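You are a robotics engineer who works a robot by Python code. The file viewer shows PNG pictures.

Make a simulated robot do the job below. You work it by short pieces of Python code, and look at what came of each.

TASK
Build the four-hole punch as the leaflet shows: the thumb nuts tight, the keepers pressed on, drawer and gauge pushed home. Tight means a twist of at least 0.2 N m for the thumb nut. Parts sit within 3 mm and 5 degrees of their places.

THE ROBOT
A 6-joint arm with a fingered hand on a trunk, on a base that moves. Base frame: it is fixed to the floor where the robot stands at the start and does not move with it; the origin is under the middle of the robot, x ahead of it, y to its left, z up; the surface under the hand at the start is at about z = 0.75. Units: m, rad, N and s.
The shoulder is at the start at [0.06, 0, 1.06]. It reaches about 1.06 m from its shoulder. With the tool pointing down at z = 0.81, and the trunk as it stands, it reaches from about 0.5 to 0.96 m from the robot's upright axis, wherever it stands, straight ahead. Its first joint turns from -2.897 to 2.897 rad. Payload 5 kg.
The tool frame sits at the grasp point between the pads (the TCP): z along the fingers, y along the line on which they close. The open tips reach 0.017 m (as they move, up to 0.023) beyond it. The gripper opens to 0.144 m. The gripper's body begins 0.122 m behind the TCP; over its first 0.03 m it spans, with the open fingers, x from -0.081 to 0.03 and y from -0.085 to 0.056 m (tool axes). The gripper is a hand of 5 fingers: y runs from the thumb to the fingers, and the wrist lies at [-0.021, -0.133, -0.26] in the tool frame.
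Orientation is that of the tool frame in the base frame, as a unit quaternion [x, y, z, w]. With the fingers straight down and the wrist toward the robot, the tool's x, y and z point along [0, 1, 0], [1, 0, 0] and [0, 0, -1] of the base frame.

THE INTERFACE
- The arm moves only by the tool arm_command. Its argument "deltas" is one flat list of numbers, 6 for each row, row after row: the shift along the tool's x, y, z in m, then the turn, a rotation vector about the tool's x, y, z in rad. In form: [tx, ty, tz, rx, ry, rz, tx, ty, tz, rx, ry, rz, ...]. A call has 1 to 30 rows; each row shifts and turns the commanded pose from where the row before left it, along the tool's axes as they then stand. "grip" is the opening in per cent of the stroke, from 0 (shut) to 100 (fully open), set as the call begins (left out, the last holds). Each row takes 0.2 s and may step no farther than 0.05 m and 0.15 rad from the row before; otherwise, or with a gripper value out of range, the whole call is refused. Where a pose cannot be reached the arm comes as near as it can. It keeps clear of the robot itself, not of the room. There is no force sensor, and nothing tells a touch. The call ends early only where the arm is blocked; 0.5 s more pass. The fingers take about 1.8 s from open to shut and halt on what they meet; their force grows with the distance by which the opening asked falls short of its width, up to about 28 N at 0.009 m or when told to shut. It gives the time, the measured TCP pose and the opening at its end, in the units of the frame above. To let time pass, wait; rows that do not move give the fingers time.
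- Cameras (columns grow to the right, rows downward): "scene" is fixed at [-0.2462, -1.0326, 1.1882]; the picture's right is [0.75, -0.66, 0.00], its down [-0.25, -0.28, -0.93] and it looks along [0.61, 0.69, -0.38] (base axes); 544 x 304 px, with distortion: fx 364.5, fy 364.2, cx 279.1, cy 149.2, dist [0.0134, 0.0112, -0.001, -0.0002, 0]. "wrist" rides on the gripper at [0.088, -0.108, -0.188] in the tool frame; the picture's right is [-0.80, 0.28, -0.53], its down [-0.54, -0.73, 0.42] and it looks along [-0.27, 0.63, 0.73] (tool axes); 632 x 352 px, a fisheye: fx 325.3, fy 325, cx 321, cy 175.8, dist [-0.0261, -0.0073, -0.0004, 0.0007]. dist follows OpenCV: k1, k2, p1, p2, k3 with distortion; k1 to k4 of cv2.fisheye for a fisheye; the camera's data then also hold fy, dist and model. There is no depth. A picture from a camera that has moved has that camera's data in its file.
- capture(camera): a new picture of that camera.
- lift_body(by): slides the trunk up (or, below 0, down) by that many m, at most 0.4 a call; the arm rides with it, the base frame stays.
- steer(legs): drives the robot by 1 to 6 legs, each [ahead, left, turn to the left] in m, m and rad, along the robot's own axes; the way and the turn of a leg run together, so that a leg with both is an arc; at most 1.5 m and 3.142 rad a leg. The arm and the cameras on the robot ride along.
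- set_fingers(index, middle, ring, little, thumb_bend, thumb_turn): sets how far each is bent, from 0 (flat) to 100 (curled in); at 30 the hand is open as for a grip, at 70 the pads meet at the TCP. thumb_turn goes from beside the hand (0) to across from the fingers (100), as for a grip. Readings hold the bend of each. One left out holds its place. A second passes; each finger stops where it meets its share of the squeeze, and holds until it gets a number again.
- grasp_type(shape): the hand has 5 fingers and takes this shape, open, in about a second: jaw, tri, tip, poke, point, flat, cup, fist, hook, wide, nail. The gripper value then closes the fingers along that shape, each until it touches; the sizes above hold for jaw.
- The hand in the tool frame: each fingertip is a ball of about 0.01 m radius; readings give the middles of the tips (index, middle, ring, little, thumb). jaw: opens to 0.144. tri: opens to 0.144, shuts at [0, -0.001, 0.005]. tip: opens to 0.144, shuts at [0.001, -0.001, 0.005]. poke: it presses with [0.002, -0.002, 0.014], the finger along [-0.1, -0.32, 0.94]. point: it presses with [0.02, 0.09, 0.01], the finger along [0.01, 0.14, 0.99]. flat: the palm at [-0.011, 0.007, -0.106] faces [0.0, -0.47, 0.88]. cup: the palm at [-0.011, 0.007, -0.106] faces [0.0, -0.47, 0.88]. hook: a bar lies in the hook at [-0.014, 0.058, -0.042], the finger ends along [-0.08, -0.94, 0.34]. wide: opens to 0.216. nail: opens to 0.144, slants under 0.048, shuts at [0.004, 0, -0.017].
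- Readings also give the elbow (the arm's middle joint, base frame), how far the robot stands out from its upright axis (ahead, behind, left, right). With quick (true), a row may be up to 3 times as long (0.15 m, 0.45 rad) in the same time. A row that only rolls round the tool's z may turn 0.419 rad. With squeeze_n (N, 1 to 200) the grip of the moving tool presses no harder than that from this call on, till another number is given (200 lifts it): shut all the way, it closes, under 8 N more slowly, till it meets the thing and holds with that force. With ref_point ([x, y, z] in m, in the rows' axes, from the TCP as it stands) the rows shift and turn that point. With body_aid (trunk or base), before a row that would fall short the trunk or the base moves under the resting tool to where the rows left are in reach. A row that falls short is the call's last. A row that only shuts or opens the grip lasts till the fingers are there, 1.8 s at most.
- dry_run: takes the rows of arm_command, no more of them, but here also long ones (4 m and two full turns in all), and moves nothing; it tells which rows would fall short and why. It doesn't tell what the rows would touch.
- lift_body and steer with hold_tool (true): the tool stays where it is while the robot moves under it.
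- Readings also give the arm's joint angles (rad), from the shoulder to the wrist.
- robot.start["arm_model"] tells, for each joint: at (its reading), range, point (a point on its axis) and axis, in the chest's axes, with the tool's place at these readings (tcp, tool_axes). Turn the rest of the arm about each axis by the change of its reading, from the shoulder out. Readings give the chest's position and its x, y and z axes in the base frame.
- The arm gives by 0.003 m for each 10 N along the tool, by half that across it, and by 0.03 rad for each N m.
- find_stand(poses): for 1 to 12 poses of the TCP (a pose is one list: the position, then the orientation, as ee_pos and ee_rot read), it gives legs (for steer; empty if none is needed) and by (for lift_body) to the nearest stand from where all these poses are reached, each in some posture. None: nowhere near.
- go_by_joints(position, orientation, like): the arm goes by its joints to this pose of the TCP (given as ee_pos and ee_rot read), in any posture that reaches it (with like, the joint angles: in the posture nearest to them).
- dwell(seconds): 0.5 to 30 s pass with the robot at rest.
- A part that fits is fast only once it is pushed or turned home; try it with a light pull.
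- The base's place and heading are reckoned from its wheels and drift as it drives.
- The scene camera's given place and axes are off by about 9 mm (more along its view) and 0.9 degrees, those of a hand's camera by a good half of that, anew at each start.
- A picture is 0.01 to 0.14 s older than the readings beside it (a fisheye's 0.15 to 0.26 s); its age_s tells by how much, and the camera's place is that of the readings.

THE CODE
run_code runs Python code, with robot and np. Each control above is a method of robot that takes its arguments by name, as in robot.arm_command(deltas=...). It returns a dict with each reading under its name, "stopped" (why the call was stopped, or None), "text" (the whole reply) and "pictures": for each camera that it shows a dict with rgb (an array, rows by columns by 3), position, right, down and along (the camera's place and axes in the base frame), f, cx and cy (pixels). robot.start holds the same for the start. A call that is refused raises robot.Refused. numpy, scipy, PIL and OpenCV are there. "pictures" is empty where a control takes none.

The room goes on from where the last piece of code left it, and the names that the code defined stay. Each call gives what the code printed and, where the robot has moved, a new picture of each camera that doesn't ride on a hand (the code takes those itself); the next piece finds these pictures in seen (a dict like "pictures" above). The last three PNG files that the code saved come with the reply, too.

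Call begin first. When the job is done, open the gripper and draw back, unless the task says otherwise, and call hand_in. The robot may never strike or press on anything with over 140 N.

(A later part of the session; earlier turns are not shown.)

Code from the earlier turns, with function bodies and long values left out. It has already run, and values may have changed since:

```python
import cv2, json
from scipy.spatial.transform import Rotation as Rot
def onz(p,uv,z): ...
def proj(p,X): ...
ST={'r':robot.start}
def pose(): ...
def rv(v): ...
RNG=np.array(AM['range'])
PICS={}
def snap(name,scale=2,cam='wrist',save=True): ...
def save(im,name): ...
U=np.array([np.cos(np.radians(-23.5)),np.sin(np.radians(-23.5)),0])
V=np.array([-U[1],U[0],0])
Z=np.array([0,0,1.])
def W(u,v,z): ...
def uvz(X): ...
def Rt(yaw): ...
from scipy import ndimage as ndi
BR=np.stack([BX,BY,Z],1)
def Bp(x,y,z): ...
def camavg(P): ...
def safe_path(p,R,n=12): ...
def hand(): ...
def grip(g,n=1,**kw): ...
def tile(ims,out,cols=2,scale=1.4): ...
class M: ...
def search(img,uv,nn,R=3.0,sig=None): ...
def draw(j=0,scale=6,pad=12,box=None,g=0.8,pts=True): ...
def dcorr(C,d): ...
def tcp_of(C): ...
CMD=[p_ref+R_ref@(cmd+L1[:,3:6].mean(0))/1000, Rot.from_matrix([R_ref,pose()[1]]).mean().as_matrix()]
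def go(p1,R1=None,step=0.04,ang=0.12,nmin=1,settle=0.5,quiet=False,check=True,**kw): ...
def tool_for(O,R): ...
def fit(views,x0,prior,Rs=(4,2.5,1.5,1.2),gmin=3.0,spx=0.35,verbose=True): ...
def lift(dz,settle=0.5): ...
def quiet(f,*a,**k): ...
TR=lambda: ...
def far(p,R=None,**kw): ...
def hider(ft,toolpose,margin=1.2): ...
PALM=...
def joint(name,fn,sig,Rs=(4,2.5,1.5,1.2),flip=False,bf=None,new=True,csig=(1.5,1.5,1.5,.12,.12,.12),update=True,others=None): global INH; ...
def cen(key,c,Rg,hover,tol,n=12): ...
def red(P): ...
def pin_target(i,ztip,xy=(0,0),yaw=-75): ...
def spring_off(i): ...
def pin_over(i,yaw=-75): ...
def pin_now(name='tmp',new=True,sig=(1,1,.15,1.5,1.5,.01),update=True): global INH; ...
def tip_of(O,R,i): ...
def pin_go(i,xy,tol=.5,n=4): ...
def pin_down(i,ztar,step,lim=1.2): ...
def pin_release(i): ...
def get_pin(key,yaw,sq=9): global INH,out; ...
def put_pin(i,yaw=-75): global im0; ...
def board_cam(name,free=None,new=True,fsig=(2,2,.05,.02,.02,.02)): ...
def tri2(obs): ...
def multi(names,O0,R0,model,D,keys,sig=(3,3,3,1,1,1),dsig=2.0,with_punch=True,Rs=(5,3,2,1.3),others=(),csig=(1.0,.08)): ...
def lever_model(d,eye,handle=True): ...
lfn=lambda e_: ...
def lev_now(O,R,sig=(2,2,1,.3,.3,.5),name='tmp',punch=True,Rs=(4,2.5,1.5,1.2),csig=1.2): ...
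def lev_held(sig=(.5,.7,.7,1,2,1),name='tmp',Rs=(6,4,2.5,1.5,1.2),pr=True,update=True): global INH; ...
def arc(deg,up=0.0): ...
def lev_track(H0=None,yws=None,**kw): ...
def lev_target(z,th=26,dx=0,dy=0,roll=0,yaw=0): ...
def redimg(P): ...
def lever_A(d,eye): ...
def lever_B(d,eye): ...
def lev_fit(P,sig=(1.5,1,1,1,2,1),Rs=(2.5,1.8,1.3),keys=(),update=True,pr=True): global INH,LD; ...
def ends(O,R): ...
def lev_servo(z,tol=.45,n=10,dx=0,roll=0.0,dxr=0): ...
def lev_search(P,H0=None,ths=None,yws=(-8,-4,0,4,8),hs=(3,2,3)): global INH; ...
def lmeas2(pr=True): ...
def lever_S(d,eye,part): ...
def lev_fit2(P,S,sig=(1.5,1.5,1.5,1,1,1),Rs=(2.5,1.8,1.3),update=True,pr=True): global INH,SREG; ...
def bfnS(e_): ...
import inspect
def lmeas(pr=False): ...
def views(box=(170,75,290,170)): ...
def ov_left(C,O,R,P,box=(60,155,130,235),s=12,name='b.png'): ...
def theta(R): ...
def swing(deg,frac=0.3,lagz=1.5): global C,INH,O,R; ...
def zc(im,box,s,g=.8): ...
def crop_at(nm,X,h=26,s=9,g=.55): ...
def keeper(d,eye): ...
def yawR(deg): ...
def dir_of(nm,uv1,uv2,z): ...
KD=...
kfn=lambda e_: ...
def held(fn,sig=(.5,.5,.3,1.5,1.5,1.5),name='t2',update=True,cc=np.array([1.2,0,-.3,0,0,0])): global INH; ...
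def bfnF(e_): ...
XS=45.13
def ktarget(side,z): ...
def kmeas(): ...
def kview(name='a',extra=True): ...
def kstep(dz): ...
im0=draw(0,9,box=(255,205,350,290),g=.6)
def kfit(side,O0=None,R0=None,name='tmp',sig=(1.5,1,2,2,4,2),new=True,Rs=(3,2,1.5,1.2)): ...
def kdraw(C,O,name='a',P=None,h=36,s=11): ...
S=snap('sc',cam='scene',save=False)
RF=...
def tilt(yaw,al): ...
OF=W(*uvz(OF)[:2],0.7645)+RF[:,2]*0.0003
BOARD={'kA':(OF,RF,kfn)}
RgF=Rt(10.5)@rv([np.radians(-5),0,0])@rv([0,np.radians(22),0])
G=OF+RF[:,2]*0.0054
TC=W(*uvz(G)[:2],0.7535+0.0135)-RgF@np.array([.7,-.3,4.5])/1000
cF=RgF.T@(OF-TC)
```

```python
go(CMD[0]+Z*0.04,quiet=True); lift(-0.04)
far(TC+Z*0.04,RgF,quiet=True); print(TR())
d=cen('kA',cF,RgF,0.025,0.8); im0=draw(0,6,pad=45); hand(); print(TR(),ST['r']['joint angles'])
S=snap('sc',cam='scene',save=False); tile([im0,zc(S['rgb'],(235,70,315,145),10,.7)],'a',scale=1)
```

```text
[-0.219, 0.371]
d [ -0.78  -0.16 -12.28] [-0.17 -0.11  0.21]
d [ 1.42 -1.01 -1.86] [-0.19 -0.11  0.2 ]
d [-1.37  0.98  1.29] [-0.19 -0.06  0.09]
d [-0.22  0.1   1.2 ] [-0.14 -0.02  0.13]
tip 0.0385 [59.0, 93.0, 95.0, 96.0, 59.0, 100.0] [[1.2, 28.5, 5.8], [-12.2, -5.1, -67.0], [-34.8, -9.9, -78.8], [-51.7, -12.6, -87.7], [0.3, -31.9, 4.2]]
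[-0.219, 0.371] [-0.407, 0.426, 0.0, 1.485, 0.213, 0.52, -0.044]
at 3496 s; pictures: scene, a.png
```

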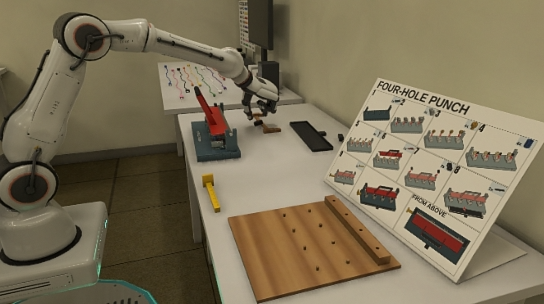

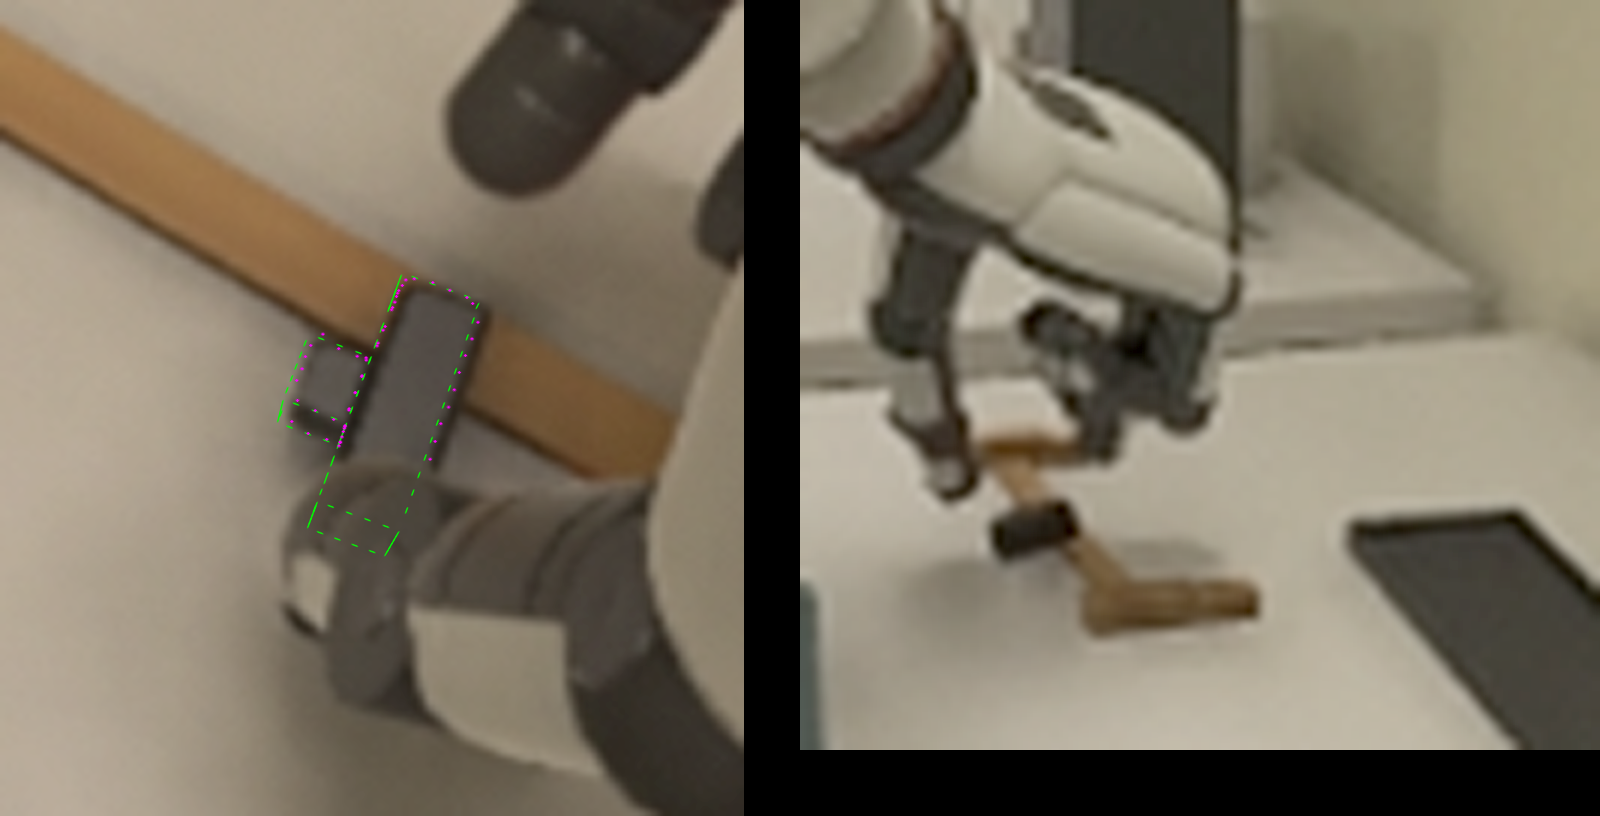

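```python
def darkimg(P,thr=80):
    g=np.clip(P['rgb'][...,0].astype(np.float32),thr,255); Q=dict(P); Q['rgb']=np.repeat(g[...,None],3,2).astype(np.uint8); return Q
def sbox(m,lo,hi,eye,n,tag='',skip=()):
    lo=np.array(lo,float); hi=np.array(hi,float); sk=list(skip)
    for ax in range(3):
        o=[k for k in range(3) if k!=ax]
        for a in (0,1):
            for b in (0,1):
                fa=(eye[o[0]]>hi[o[0]]) if a else (eye[o[0]]<lo[o[0]]); fb=(eye[o[1]]>hi[o[1]]) if b else (eye[o[1]]<lo[o[1]])
                if fa==fb: sk.append((ax,a,b))
    # keep the point count fixed: non-outline edges are tagged off
    m.occ.append(('b',lo,hi))
    for ax in range(3):
        o=[k for k in range(3) if k!=ax]
        for a in(0,1):
            for b in(0,1):
                p=lo.copy(); p[o[0]]=(lo,hi)[a][o[0]]; p[o[1]]=(lo,hi)[b][o[1]]; q=p.copy(); q[ax]=hi[ax]; m.seg(p,q,n[ax],'off' if (ax,a,b) in sk else tag,0.1)
def keeperS(d,eye):
    m=M(); sbox(m,[-d['a'],-d['b'],0],[d['a'],d['b'],d['h']],eye,(12,6,4),'blk'); sbox(m,[-d['ta'],-d['tb'],-d['td']],[d['ta'],d['tb'],0],eye,(4,4,3),'tng',skip=((0,0,1),(0,1,1),(1,1,0),(1,1,1))); return m.done()
for n in ['fv0','fv1','fv2','fv3','f2','t1']: PICS[n+'d']=darkimg(PICS[n])
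OF,RF,KS=multi([n+'d' for n in ['fv0','fv1','fv2','fv3','f2','t1']],OF,RF,keeperS,KD,['a','b','h','ta','tb','td'],sig=(2,2,2,5,5,5),with_punch=False,csig=(.8,.06),Rs=(3,2,1.3),dsig=1.)
print(np.c_[U,V,Z].T@RF)
tile([draw(j,8,pad=8) for j in range(6)],'a',cols=3,scale=1)
```

```text
fit n [37, 31, 42, 51, 39, 16] med|r| [0.17, 0.17, 0.21, 0.22, 0.18, 0.33]
{'a': (16.99, 0.09), 'b': (9.01, 0.28), 'h': (12.61, 0.14), 'ta': (4.83, 0.12), 'tb': (6.82, 0.48), 'td': (8.39, 0.14)}
at [538.755 235.376 763.461] rot [88.707  0.528 15.09 ] sd [0.369 1.077 0.351 0.446 0.248 0.571]
[[ 0.972 -0.162  0.171]
 [ 0.173  0.    -0.985]
 [ 0.159  0.987  0.028]]
at 3496 s; pictures: a.png
```

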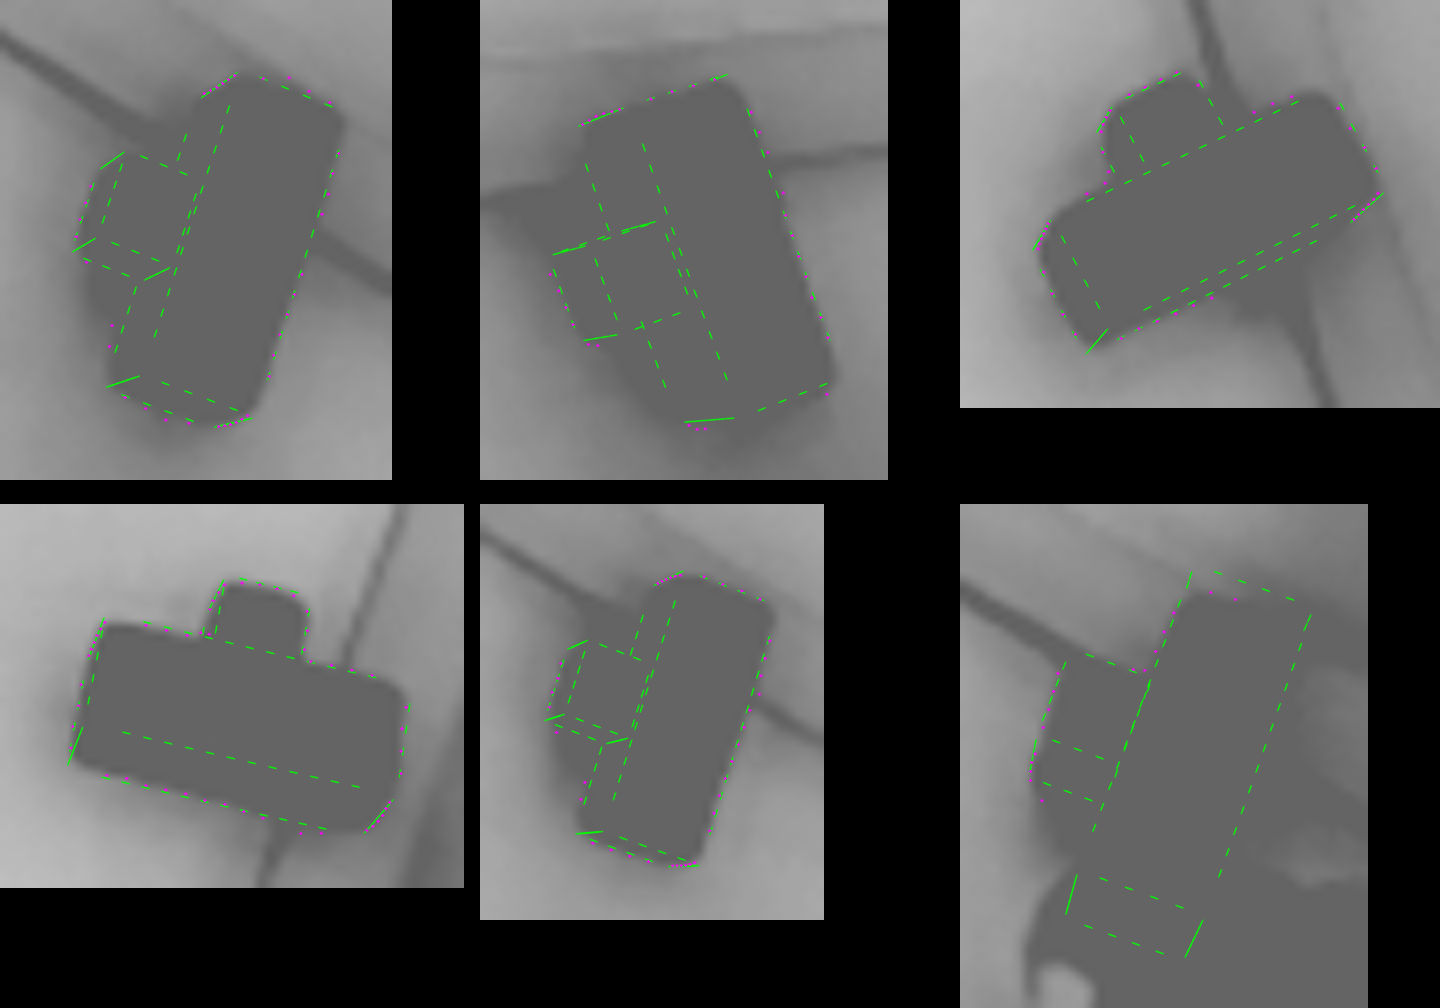

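```python
GSAT=25
exec(inspect.getsource(search).replace('np.minimum(g[:,1:-1],25)','np.minimum(g[:,1:-1],GSAT)'))
GSAT=70
OF,RF,KS=multi(['fv0','fv1','fv2','fv3','f2','t1'],OF,RF,keeperS,{**KD,'h':11.8,'b':7.8,'a':16.8},['a','b','h','ta','tb','td'],sig=(2,2,2,5,5,5),with_punch=False,csig=(.8,.06),Rs=(3,2,1.3),dsig=.5)
print(np.c_[U,V,Z].T@RF)
tile([draw(j,8,pad=8) for j in range(6)],'a',cols=3,scale=1)
```

```text
fit n [48, 52, 57, 56, 52, 36] med|r| [0.21, 0.16, 0.26, 0.13, 0.18, 0.29]
{'a': (16.55, 0.07), 'b': (8.36, 0.18), 'h': (11.59, 0.1), 'ta': (4.53, 0.08), 'tb': (6.29, 0.31), 'td': (8.24, 0.11)}
at [538.717 235.024 763.517] rot [88.124  0.419 14.892] sd [0.373 1.042 0.337 0.325 0.188 0.424]
[[ 0.973 -0.162  0.167]
 [ 0.171  0.011 -0.985]
 [ 0.158  0.987  0.038]]
at 3496 s; pictures: a.png
```

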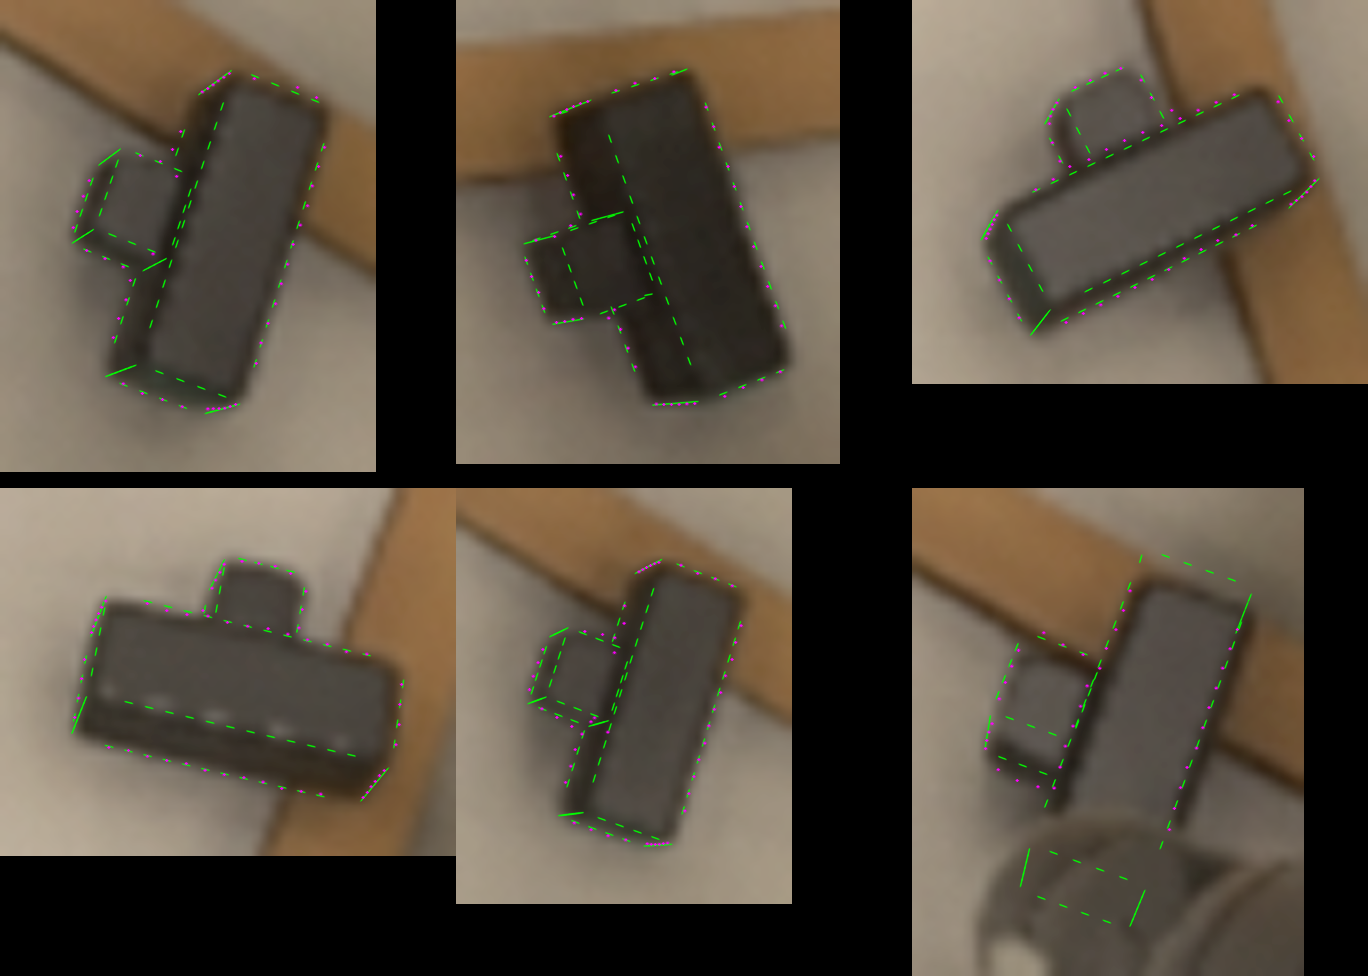

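```python
KS=dict(a=16.6,b=7.9,h=11.6,ta=4.6,tb=5.8,td=8.3); kS=lambda e_:keeperS(KS,e_)
def board_cam(name,free=None,new=True,fsig=(3,3,.05,.02,.02,.02),Rs=(6,4,2.5,1.5,1.2)):
    P=snap(name,save=False) if new else PICS[name]; C=dcorr(camavg(P),np.array([1.2,0,-.3,0,0,0])); O,R,fn=BOARD[free]
    hd=hider(P['rd']['fingertips'],tcp_of); best=None
    v=lambda x:(C,[(O+x[:3]/1000,R@rv(np.radians(x[3:])),fn)],PALM); v.hide=hd
    x,sd=fit([v],np.zeros(6),lambda x:x/np.array(fsig),Rs=Rs); O2,R2,_=v(x)[1][0]; print('obj',x[:3]); return C,O2,R2
BOARD['kA']=(OF,RF,kS)
G=OF+RF[:,2]*0.0058; TC=W(*uvz(G)[:2],0.7535+0.0135)-RgF@np.array([.7,-1.2,4.5])/1000; cF=RgF.T@(OF-TC); print(cF*1000)
d=cen('kA',cF,RgF,0.025,0.8); save(draw(0,8,pad=30),'a')
```

```text
[ 4.771 -1.416  9.895]
d [ 1.11 -0.86  1.02] [-0.14 -0.02  0.13]
d [ 0.34  0.08 -1.43] [-0.15 -0.09  0.14]
at 3497 s; pictures: scene, a.png
```

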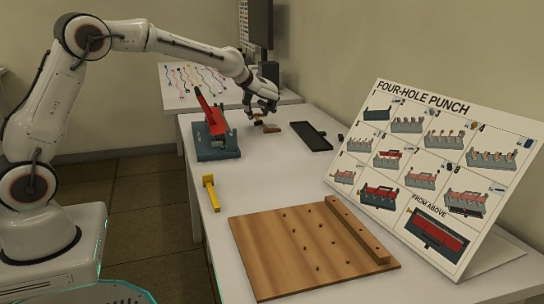

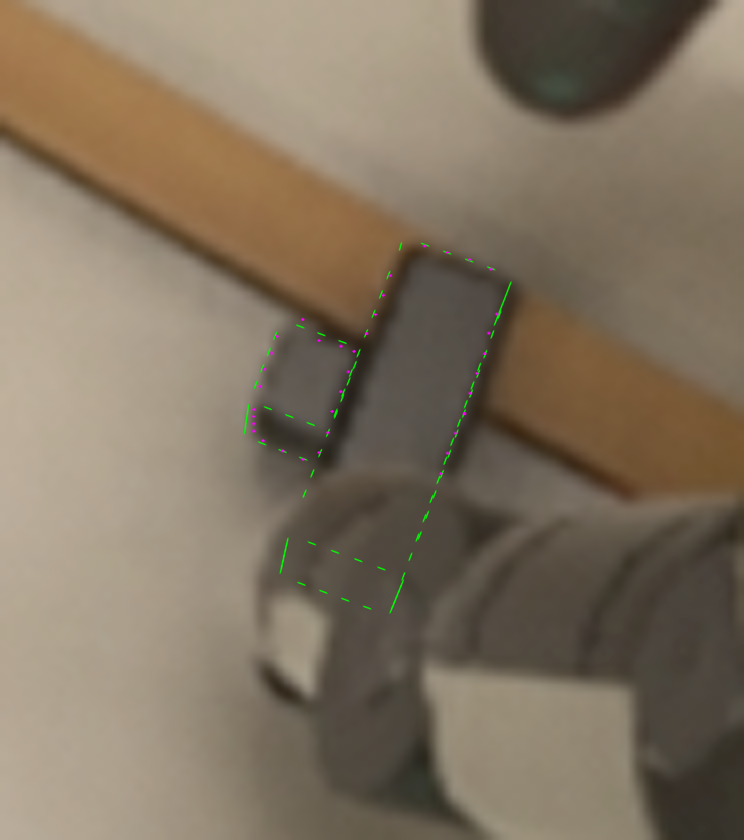

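```python
POLC=None
def search(img,uv,nn,R=3.0,sig=None):
    s=np.arange(-R-1.5,R+1.51,.25); tt=np.c_[-nn[:,1],nn[:,0]]
    prof=0
    for k in(-1,0,1):
        X=(uv[:,None,:]+s[None,:,None]*nn[:,None,:]+0.8*k*tt[:,None,:]).astype(np.float32)
        prof=prof+cv2.remap(img,X[...,0],X[...,1],cv2.INTER_CUBIC)/3
    dg=ndi.gaussian_filter1d(prof,2.0,axis=1,order=1); g=np.linalg.norm(dg,axis=2)*4/np.sqrt(3)
    if POLC is not None:
        sgn=np.sign(((uv-POLC)*nn).sum(1)); g=g*(dg.mean(2)*sgn[:,None]>0)
    loc=(g[:,1:-1]>=g[:,:-2])&(g[:,1:-1]>g[:,2:])&(np.abs(s[1:-1])<=R)
    sc=np.where(loc,np.minimum(g[:,1:-1],GSAT)*np.exp(-.5*(s[1:-1]/(sig or R*.7))**2),0); i=sc.argmax(1)+1; k=np.arange(len(uv))
    a,b,c=g[k,i-1],g[k,i],g[k,i+1]; off=s[i]+np.clip(.25*.5*(a-c)/np.minimum(a-2*b+c,-1e-6),-.2,.2)
    return off,np.where(sc.max(1)>0,b,0)
GSAT=25
def dark_fit(C,O,R,fn,sig,ft,Rs=(4,2.5,1.5,1.2),ctr=np.array([0,0,.004]),F=np.eye(3),others=()):
    global POLC,GSAT
    v=lambda x:(C,[(O+F@x[:3]/1000,R@rv(np.radians(x[3:])),fn)]+list(others),PALM); v.hide=hider(ft,tcp_of)
    POLC=proj(C,O+R@ctr)[0]; GSAT=50
    try: x,sd=fit([v],np.zeros(6),lambda x:x/np.array(sig),Rs=Rs)
    finally: POLC=None; GSAT=25
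    O2,R2,_=v(x)[1][0]; return O2,R2,x,sd
def board_cam(name,free=None,new=True,fsig=(3,3,.05,.02,.02,.02),Rs=(6,4,2.5,1.5,1.2)):
    P=snap(name,save=False) if new else PICS[name]; C=dcorr(camavg(P),np.array([1.2,0,-.3,0,0,0])); O,R,fn=BOARD[free]
    O2,R2,x,sd=dark_fit(C,O,R,fn,fsig,P['rd']['fingertips'],Rs); print('obj',x[:3]); return C,O2,R2
d=cen('kA',cF,RgF,0.025,0.8); save(draw(0,8,pad=30),'a')
```

```text
d [ 0.35 -0.14 -1.43] [-0.15 -0.09  0.14]
at 3497 s; pictures: a.png
```

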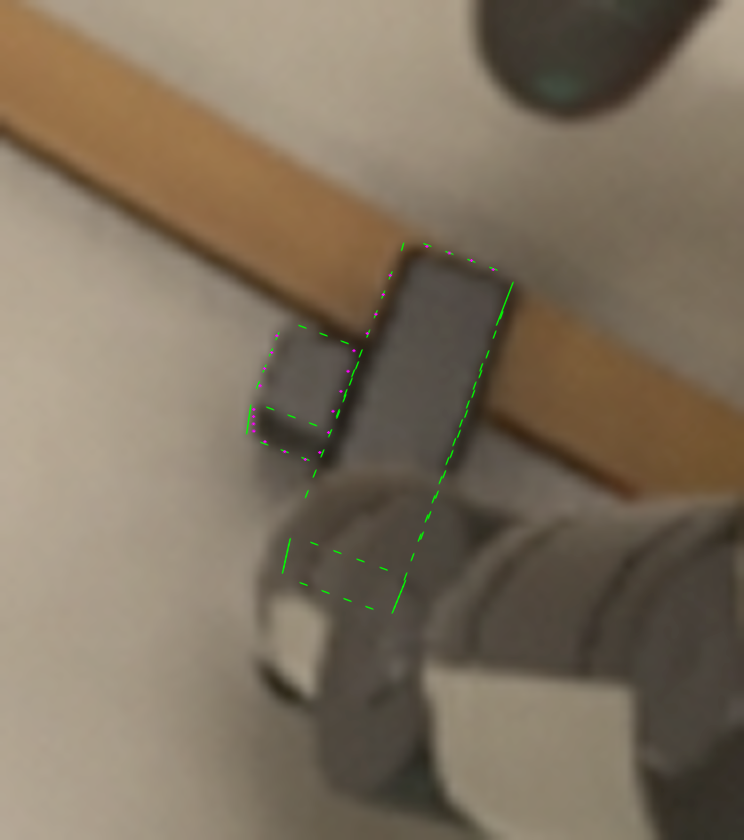

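```python
KS.update(h=12.3,b=8.1)
G=OF+RF[:,2]*0.0063; TC=W(*uvz(G)[:2],0.7535+0.0135)-RgF@np.array([.7,-1.2,4.5])/1000; cF=RgF.T@(OF-TC)
lift(d[2]-0.025+0.006); d=cen('kA',cF,RgF,0.005,.5); im0=draw(0,7,pad=40)
S=snap('sc',cam='scene',save=False); tile([im0,zc(S['rgb'],(235,80,305,145),11,.7)],'a',scale=1); print(TR())
```

```text
d [-0.47 -0.98 -0.44] [-0.14 -0.09  0.13]
d [-0.09  0.07  0.81] [-0.14 -0.1   0.17]
[-0.199, 0.391]
at 3500 s; pictures: scene, a.png
```

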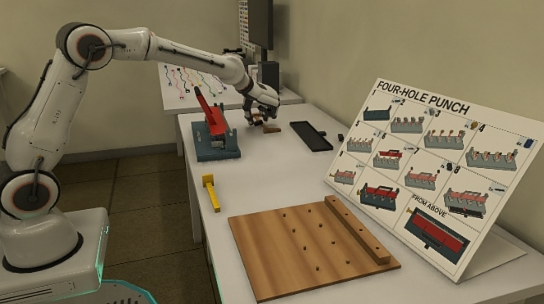

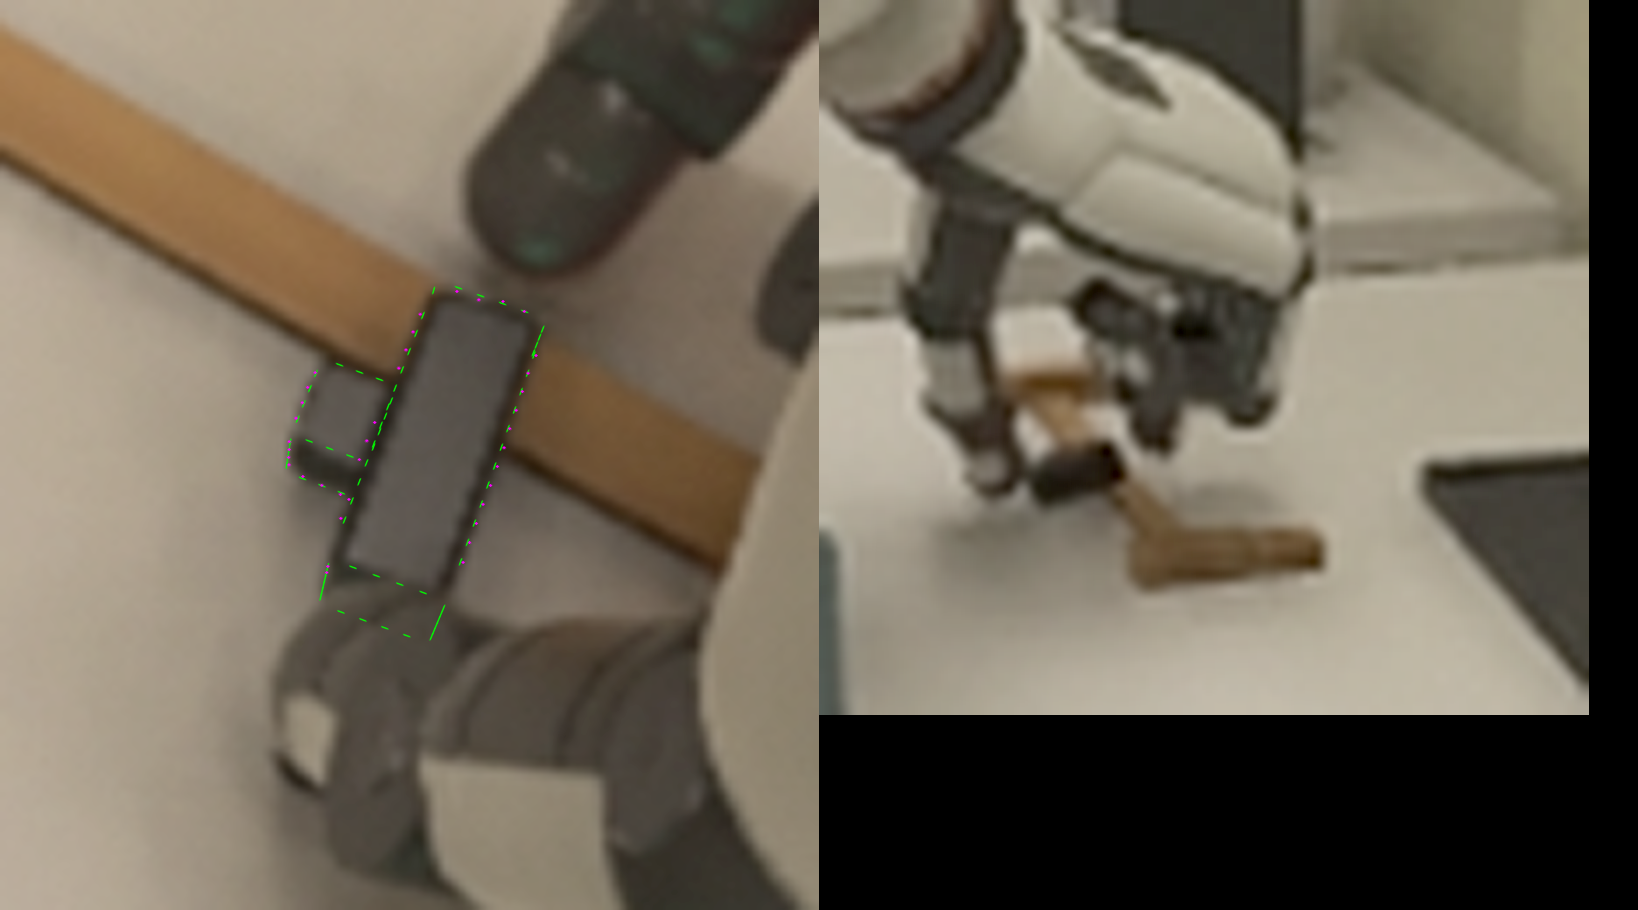

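```python
lift(-0.0038)
C,O2,R2=board_cam('t2','kA'); p,R=tcp_of(C); print('before',R.T@(O2-p)*1000,'want',cF*1000); INH=(R.T@(O2-p),R.T@R2); im0=draw(0,6,pad=40); hand()
grip(0,1,squeeze_n=5); grip(0,3); hand()
def held(fn,sig=(.5,.5,.3,1.5,1.5,1.5),name='t2',update=True,Rs=(3,2,1.3),ref=None):
    global INH
    P=snap(name,save=False); C=camavg(P); p,R=tcp_of(C)
    O2,R2,x,sd=quiet(dark_fit,C,p+R@INH[0],R@INH[1],fn,sig,P['rd']['fingertips'],Rs,F=R)
    I1=(R.T@(O2-p),R.T@R2); print('in tool',I1[0]*1000,'rot',np.degrees(Rot.from_matrix((INH[1] if ref is None else ref).T@I1[1]).as_rotvec()).round(1),'sd',sd.round(1),'n',len(fit.last[4][0]),'%.2f'%np.median(np.abs(fit.last[4][0])))
    if update: INH=I1
    return I1
INH0=INH; held(kS,sig=(1,2,.5,3,3,3))
tile([im0,draw(0,6,pad=40)],'a',scale=1)
```

```text
fit n [41] med|r| [0.34]
obj [-0.395 -1.521  0.003]
before [ 4.505 -1.082 11.397] want [ 5.234 -1.408 10.083]
tip 0.0385 [59.0, 93.0, 95.0, 96.0, 59.0, 100.0] [[1.2, 28.5, 5.8], [-12.2, -5.1, -67.0], [-34.8, -9.9, -78.8], [-51.7, -12.6, -87.7], [0.3, -31.9, 4.2]]
tip 0.0278 [61.0, 99.0, 100.0, 100.0, 62.0, 100.0] [[-0.4, 23.9, 6.4], [-11.4, -5.0, -80.8], [-35.2, -7.5, -90.7], [-52.6, -9.1, -98.4], [-0.2, -26.5, 3.6]]
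in tool [ 5.064 -0.158 11.093] rot [-0.7  2.7 -3.6] sd [0.2 0.3 0.5 1.1 0.5 2. ] n 37 0.37
at 3503 s; pictures: scene, a.png
```

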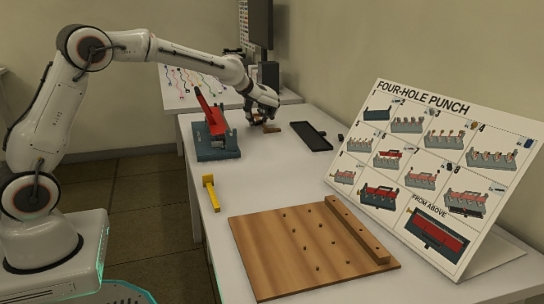

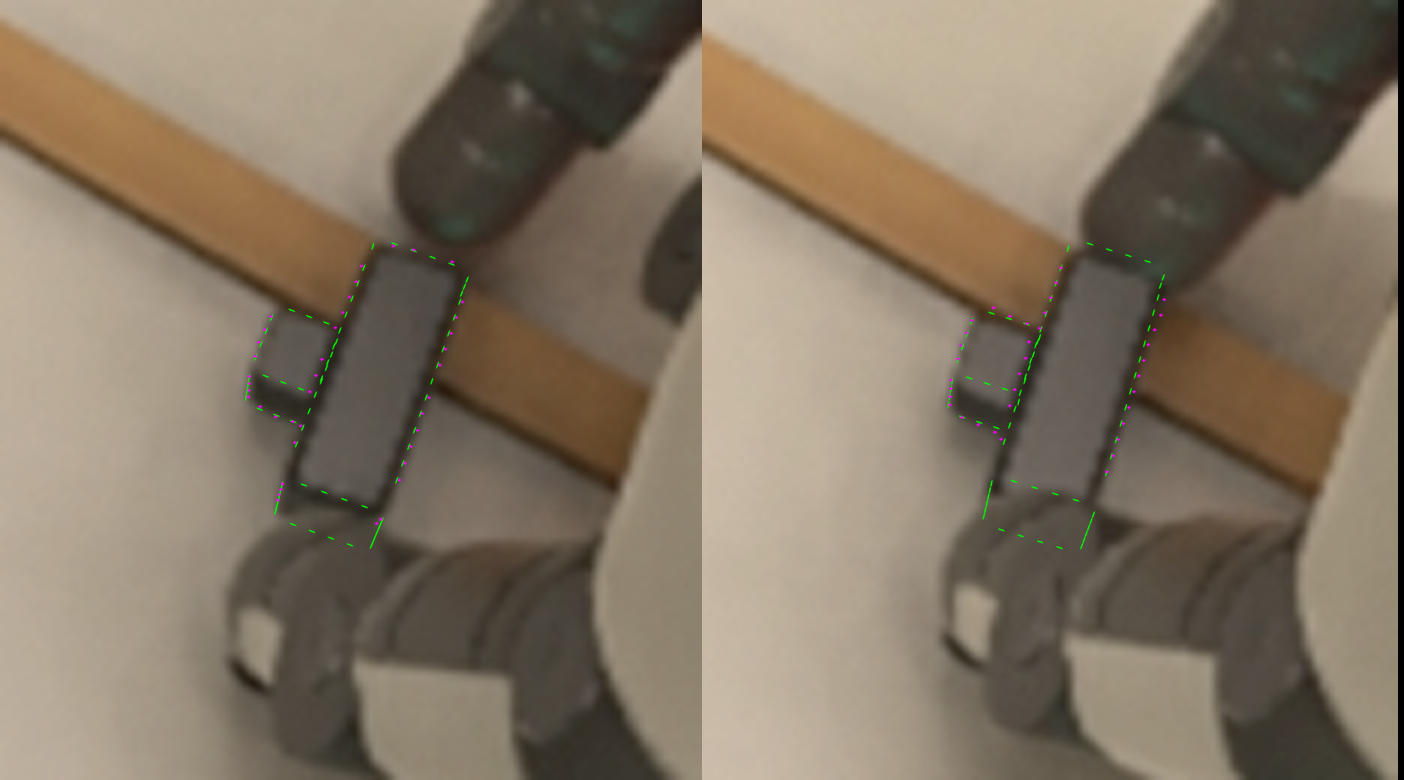

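```python
grip(0,2,squeeze_n=9); lift(0.004); held(kS,sig=(1,1,.5,3,3,3),ref=INH0[1]); im0=draw(0,6,pad=40); hand()
lift(0.012); held(kS,sig=(1,1,.5,3,3,3),ref=INH0[1]); hand()
tile([im0,draw(0,6,pad=40)],'a',scale=1)
```

```text
in tool [ 4.999 -0.297 10.886] rot [-1.5  2.8 -2.9] sd [0.2 0.3 0.5 1.1 0.5 1.8] n 39 0.39
tip 0.0278 [61.0, 100.0, 100.0, 100.0, 62.0, 100.0] [[-0.4, 23.9, 6.4], [-12.5, -2.9, -83.4], [-35.3, -5.7, -91.8], [-53.0, -7.1, -100.0], [-0.2, -26.5, 3.6]]
in tool [ 4.915 -0.377 10.855] rot [-4.1  1.4 -2.3] sd [0.2 0.3 0.5 0.5 0.4 1.6] n 39 0.13
tip 0.0278 [61.0, 100.0, 100.0, 100.0, 62.0, 100.0] [[-0.4, 23.9, 6.4], [-12.5, -2.9, -83.4], [-35.3, -5.7, -91.8], [-53.0, -7.1, -100.0], [-0.2, -26.5, 3.6]]
at 3506 s; pictures: scene, a.png
```

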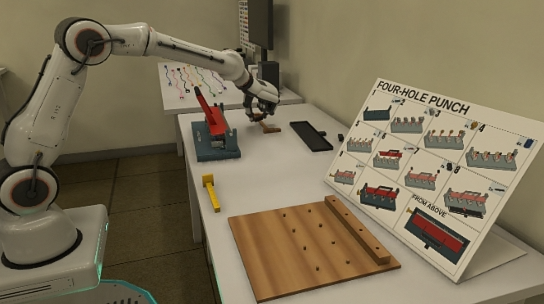

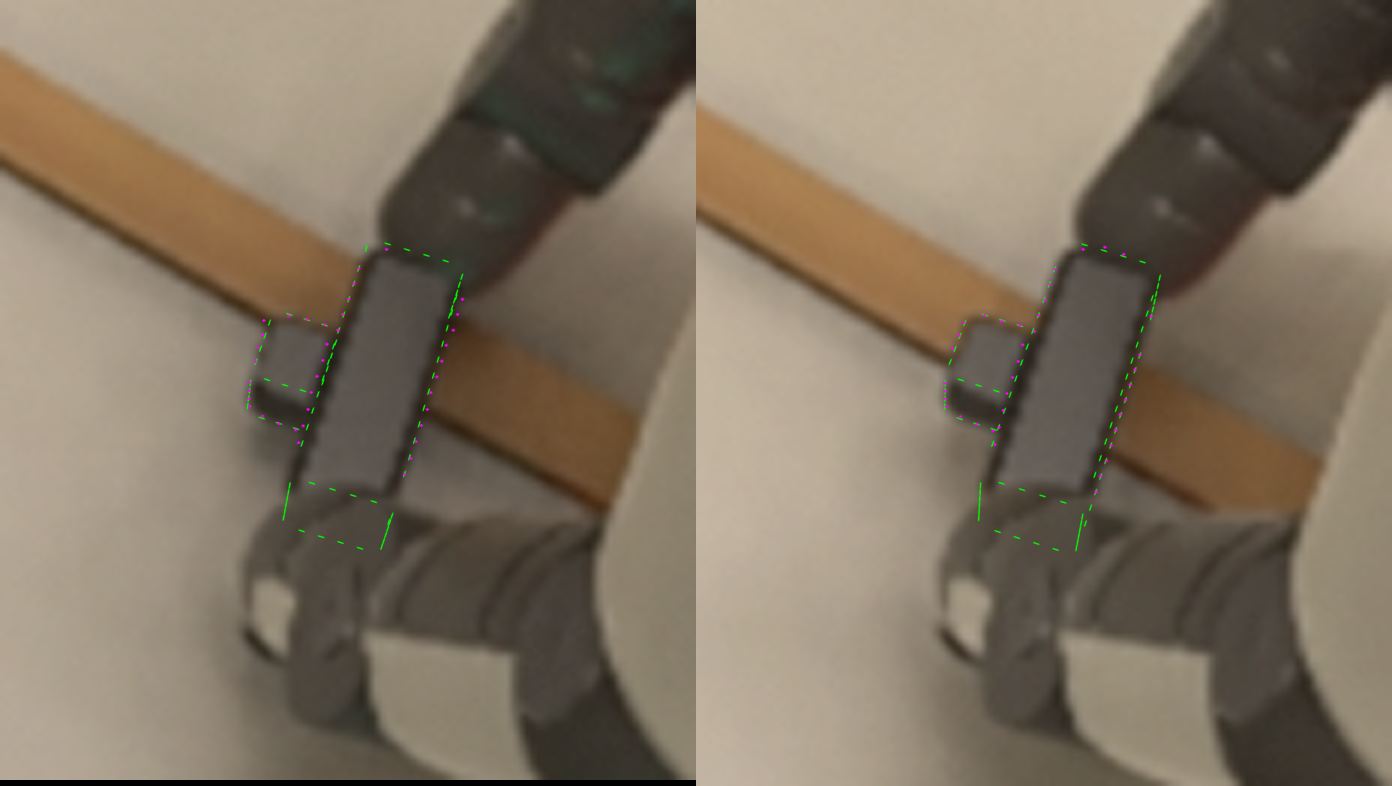

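```python
C=camavg(PICS['f1'])
for uv in [(20,143),(200,123),(370,121),(100,80),(200,74),(350,82)]: print(uv,uvz(onz(C,np.array([uv],float),0.7535)[0]))
C=camavg(PICS['f0'])
for uv in [(202,104),(207,52),(300,170)]: print(uv,uvz(onz(C,np.array([uv],float),0.7535)[0]))
lift(0.03)
print(INH[0]*1000,INH[1])
for nm,O,Rk_ in [('table',W(.33,.35,.762),yawR(0)),('table',W(.33,.35,.762),yawR(20)),('table',W(.33,.35,.762),yawR(40)),('upr',Bp(XS,152.65,68),BR)]:
    p,R=tool_for(O,Rk_); print(nm,uvz(p),'cam',uvz(p+R@[.088,-.108,-.188]),'wrist',uvz(p+R@[-.021,-.133,-.26]),safe_path(p,R,10))
```

```text
(20, 143) [0.257 0.476 0.753]
(200, 123) [0.513 0.476 0.753]
(370, 121) [0.854 0.468 0.754]
(100, 80) [0.375 0.56  0.753]
(200, 74) [0.531 0.565 0.753]
(350, 82) [0.851 0.564 0.753]
(202, 104) [0.257 0.474 0.753]
(207, 52) [0.207 0.574 0.753]
(300, 170) [0.435 0.466 0.753]
[ 4.915 -0.377 10.855] [[ 0.027  0.477 -0.879]
 [ 0.999 -0.033  0.013]
 [-0.022 -0.879 -0.478]]
table [0.33  0.357 0.772] cam [0.229 0.568 0.782] wrist [0.203 0.58  0.912] (np.float64(0.026), np.float64(0.62), np.float64(0.43), array([-1.157,  1.35 ,  0.   ,  0.205, -2.193,  2.569, -0.529]))
table [0.328 0.357 0.772] cam [0.161 0.52  0.782] wrist [0.132 0.523 0.912] (np.float64(0.0), np.float64(0.57), np.float64(0.39), array([-1.205,  0.968,  0.   ,  0.904, -1.802,  1.972,  0.025]))
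table [0.326 0.356 0.772] cam [0.113 0.452 0.782] wrist [0.085 0.444 0.912] (np.float64(0.0), np.float64(0.53), np.float64(0.33), array([-1.23 ,  0.673,  0.   ,  1.414, -1.735,  1.498,  0.337]))
upr [0.399 0.274 0.854] cam [0.311 0.49  0.865] wrist [0.285 0.504 0.995] (np.float64(0.0147), np.float64(0.65), np.float64(0.42), array([-1.015,  1.244,  0.   ,  0.205, -2.224,  2.541, -0.653]))
at 3508 s; pictures: scene
```

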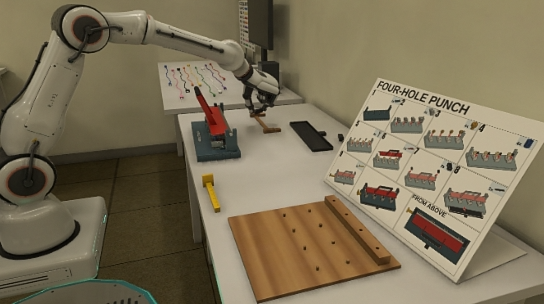

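```python
go(CMD[0]+Z*0.05,quiet=True)
far(W(0.50,0.34,0.89),Rt(20),quiet=True,ang=.06)
OT=W(.335,.385,.7535+.0084); RT_=yawR(35); p,R=tool_for(OT,RT_)
far(W(0.38,0.39,0.88),tilt(35,-25),quiet=True,ang=.06)
far(p+Z*0.05,R,quiet=True,ang=.06)
held(kS,sig=(1,1,.5,3,3,3),ref=INH0[1]); hand(); print(ST['r']['joint angles'],TR())
tile([draw(0,3,box=(0,0,632,352))],'a',scale=1,cols=1)
```

```text
go err [-3.3  0.9 -3.7] [ 0.24 -0.25  0.34]
in tool [ 5.365 -0.673 10.815] rot [-2.6  0.6 -1.4] sd [0.2 0.3 0.5 0.5 0.6 1.8] n 36 0.22
tip 0.0279 [61.0, 100.0, 100.0, 100.0, 62.0, 100.0] [[-0.4, 23.9, 6.4], [-12.5, -2.9, -83.4], [-34.8, -6.4, -93.5], [-51.9, -7.1, -100.4], [-0.1, -26.0, 4.5]]
[-1.236, 0.792, 0.0, 1.086, -1.731, 1.684, 0.084] [-0.241, 0.349]
at 3518 s; pictures: scene, a.png
```

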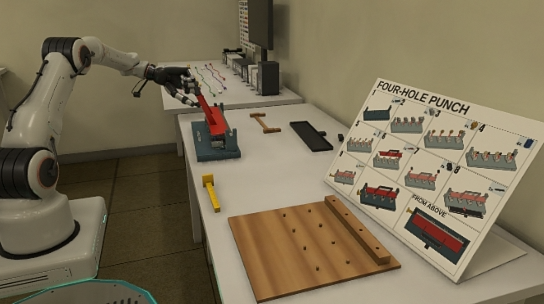

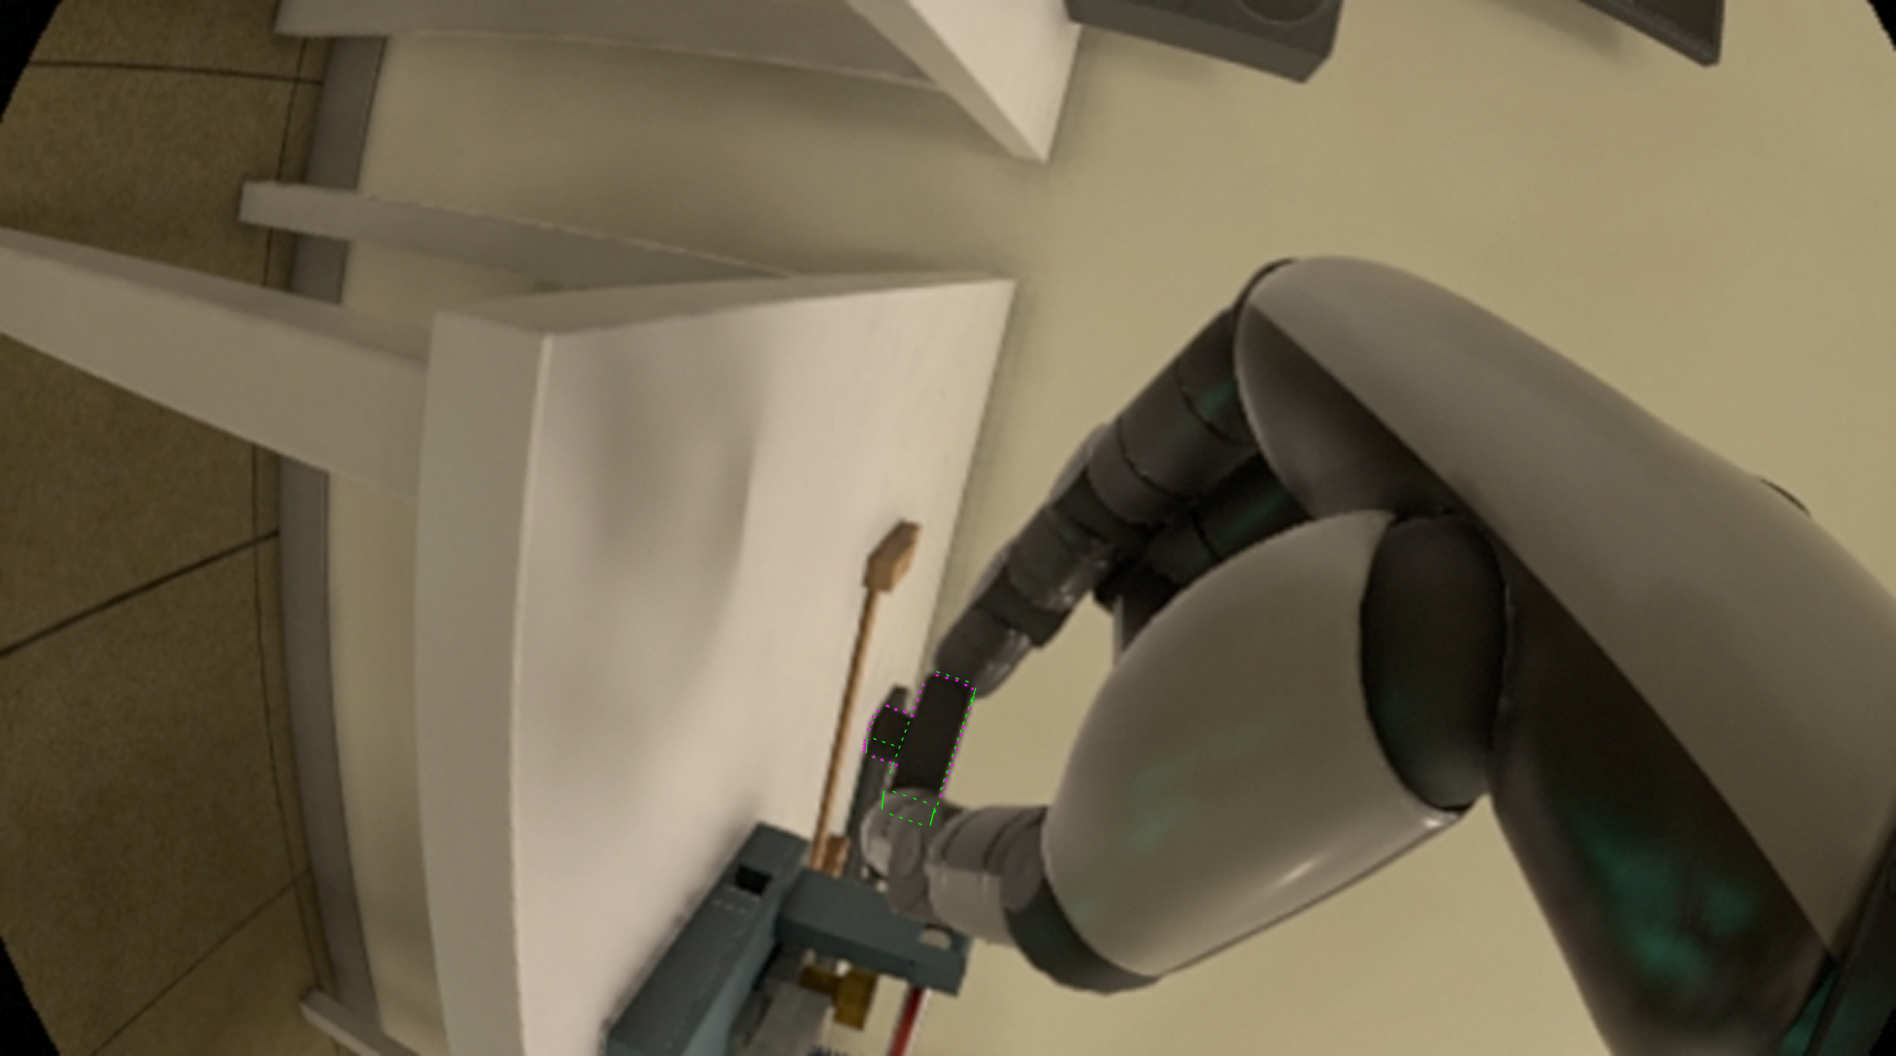

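```python
PICS['gs0']=PICS['t2']
def camB(name,new=False,csig=(2.5,2.5,2.5,.25,.25,.25),Rs=(6,4,2.5,1.5,1.2)):
    C=quiet(joint,name,None,None,new=new,csig=csig,Rs=Rs); return C
C=camB('gs0'); p,R=tcp_of(C); print('tongue bottom',uvz(p+R@(INH[0]+INH[1]@[0,0,-.0083])),'kin',uvz(pose()[0]),uvz(p)); im0=draw(0,5,box=(170,240,360,352))
lift(-0.02); snap('gs1',save=False); lift(-0.018); C=camB('gs2',new=True); p,R=tcp_of(C); print('tongue bottom',uvz(p+R@(INH[0]+INH[1]@[0,0,-.0083])),'kin',uvz(pose()[0]),uvz(p), np.c_[U,V,Z].T@R@INH[1])
tile([im0,draw(0,5,box=(200,200,390,352))],'a',scale=1)
```

```text
tongue bottom [0.338 0.384 0.802] kin [0.333 0.392 0.82 ] [0.334 0.39  0.82 ]
tongue bottom [0.338 0.384 0.764] kin [0.333 0.391 0.781] [0.334 0.39  0.783] [[ 0.806 -0.592  0.   ]
 [ 0.591  0.806 -0.029]
 [ 0.017  0.023  1.   ]]
at 3521 s; pictures: scene, a.png
```

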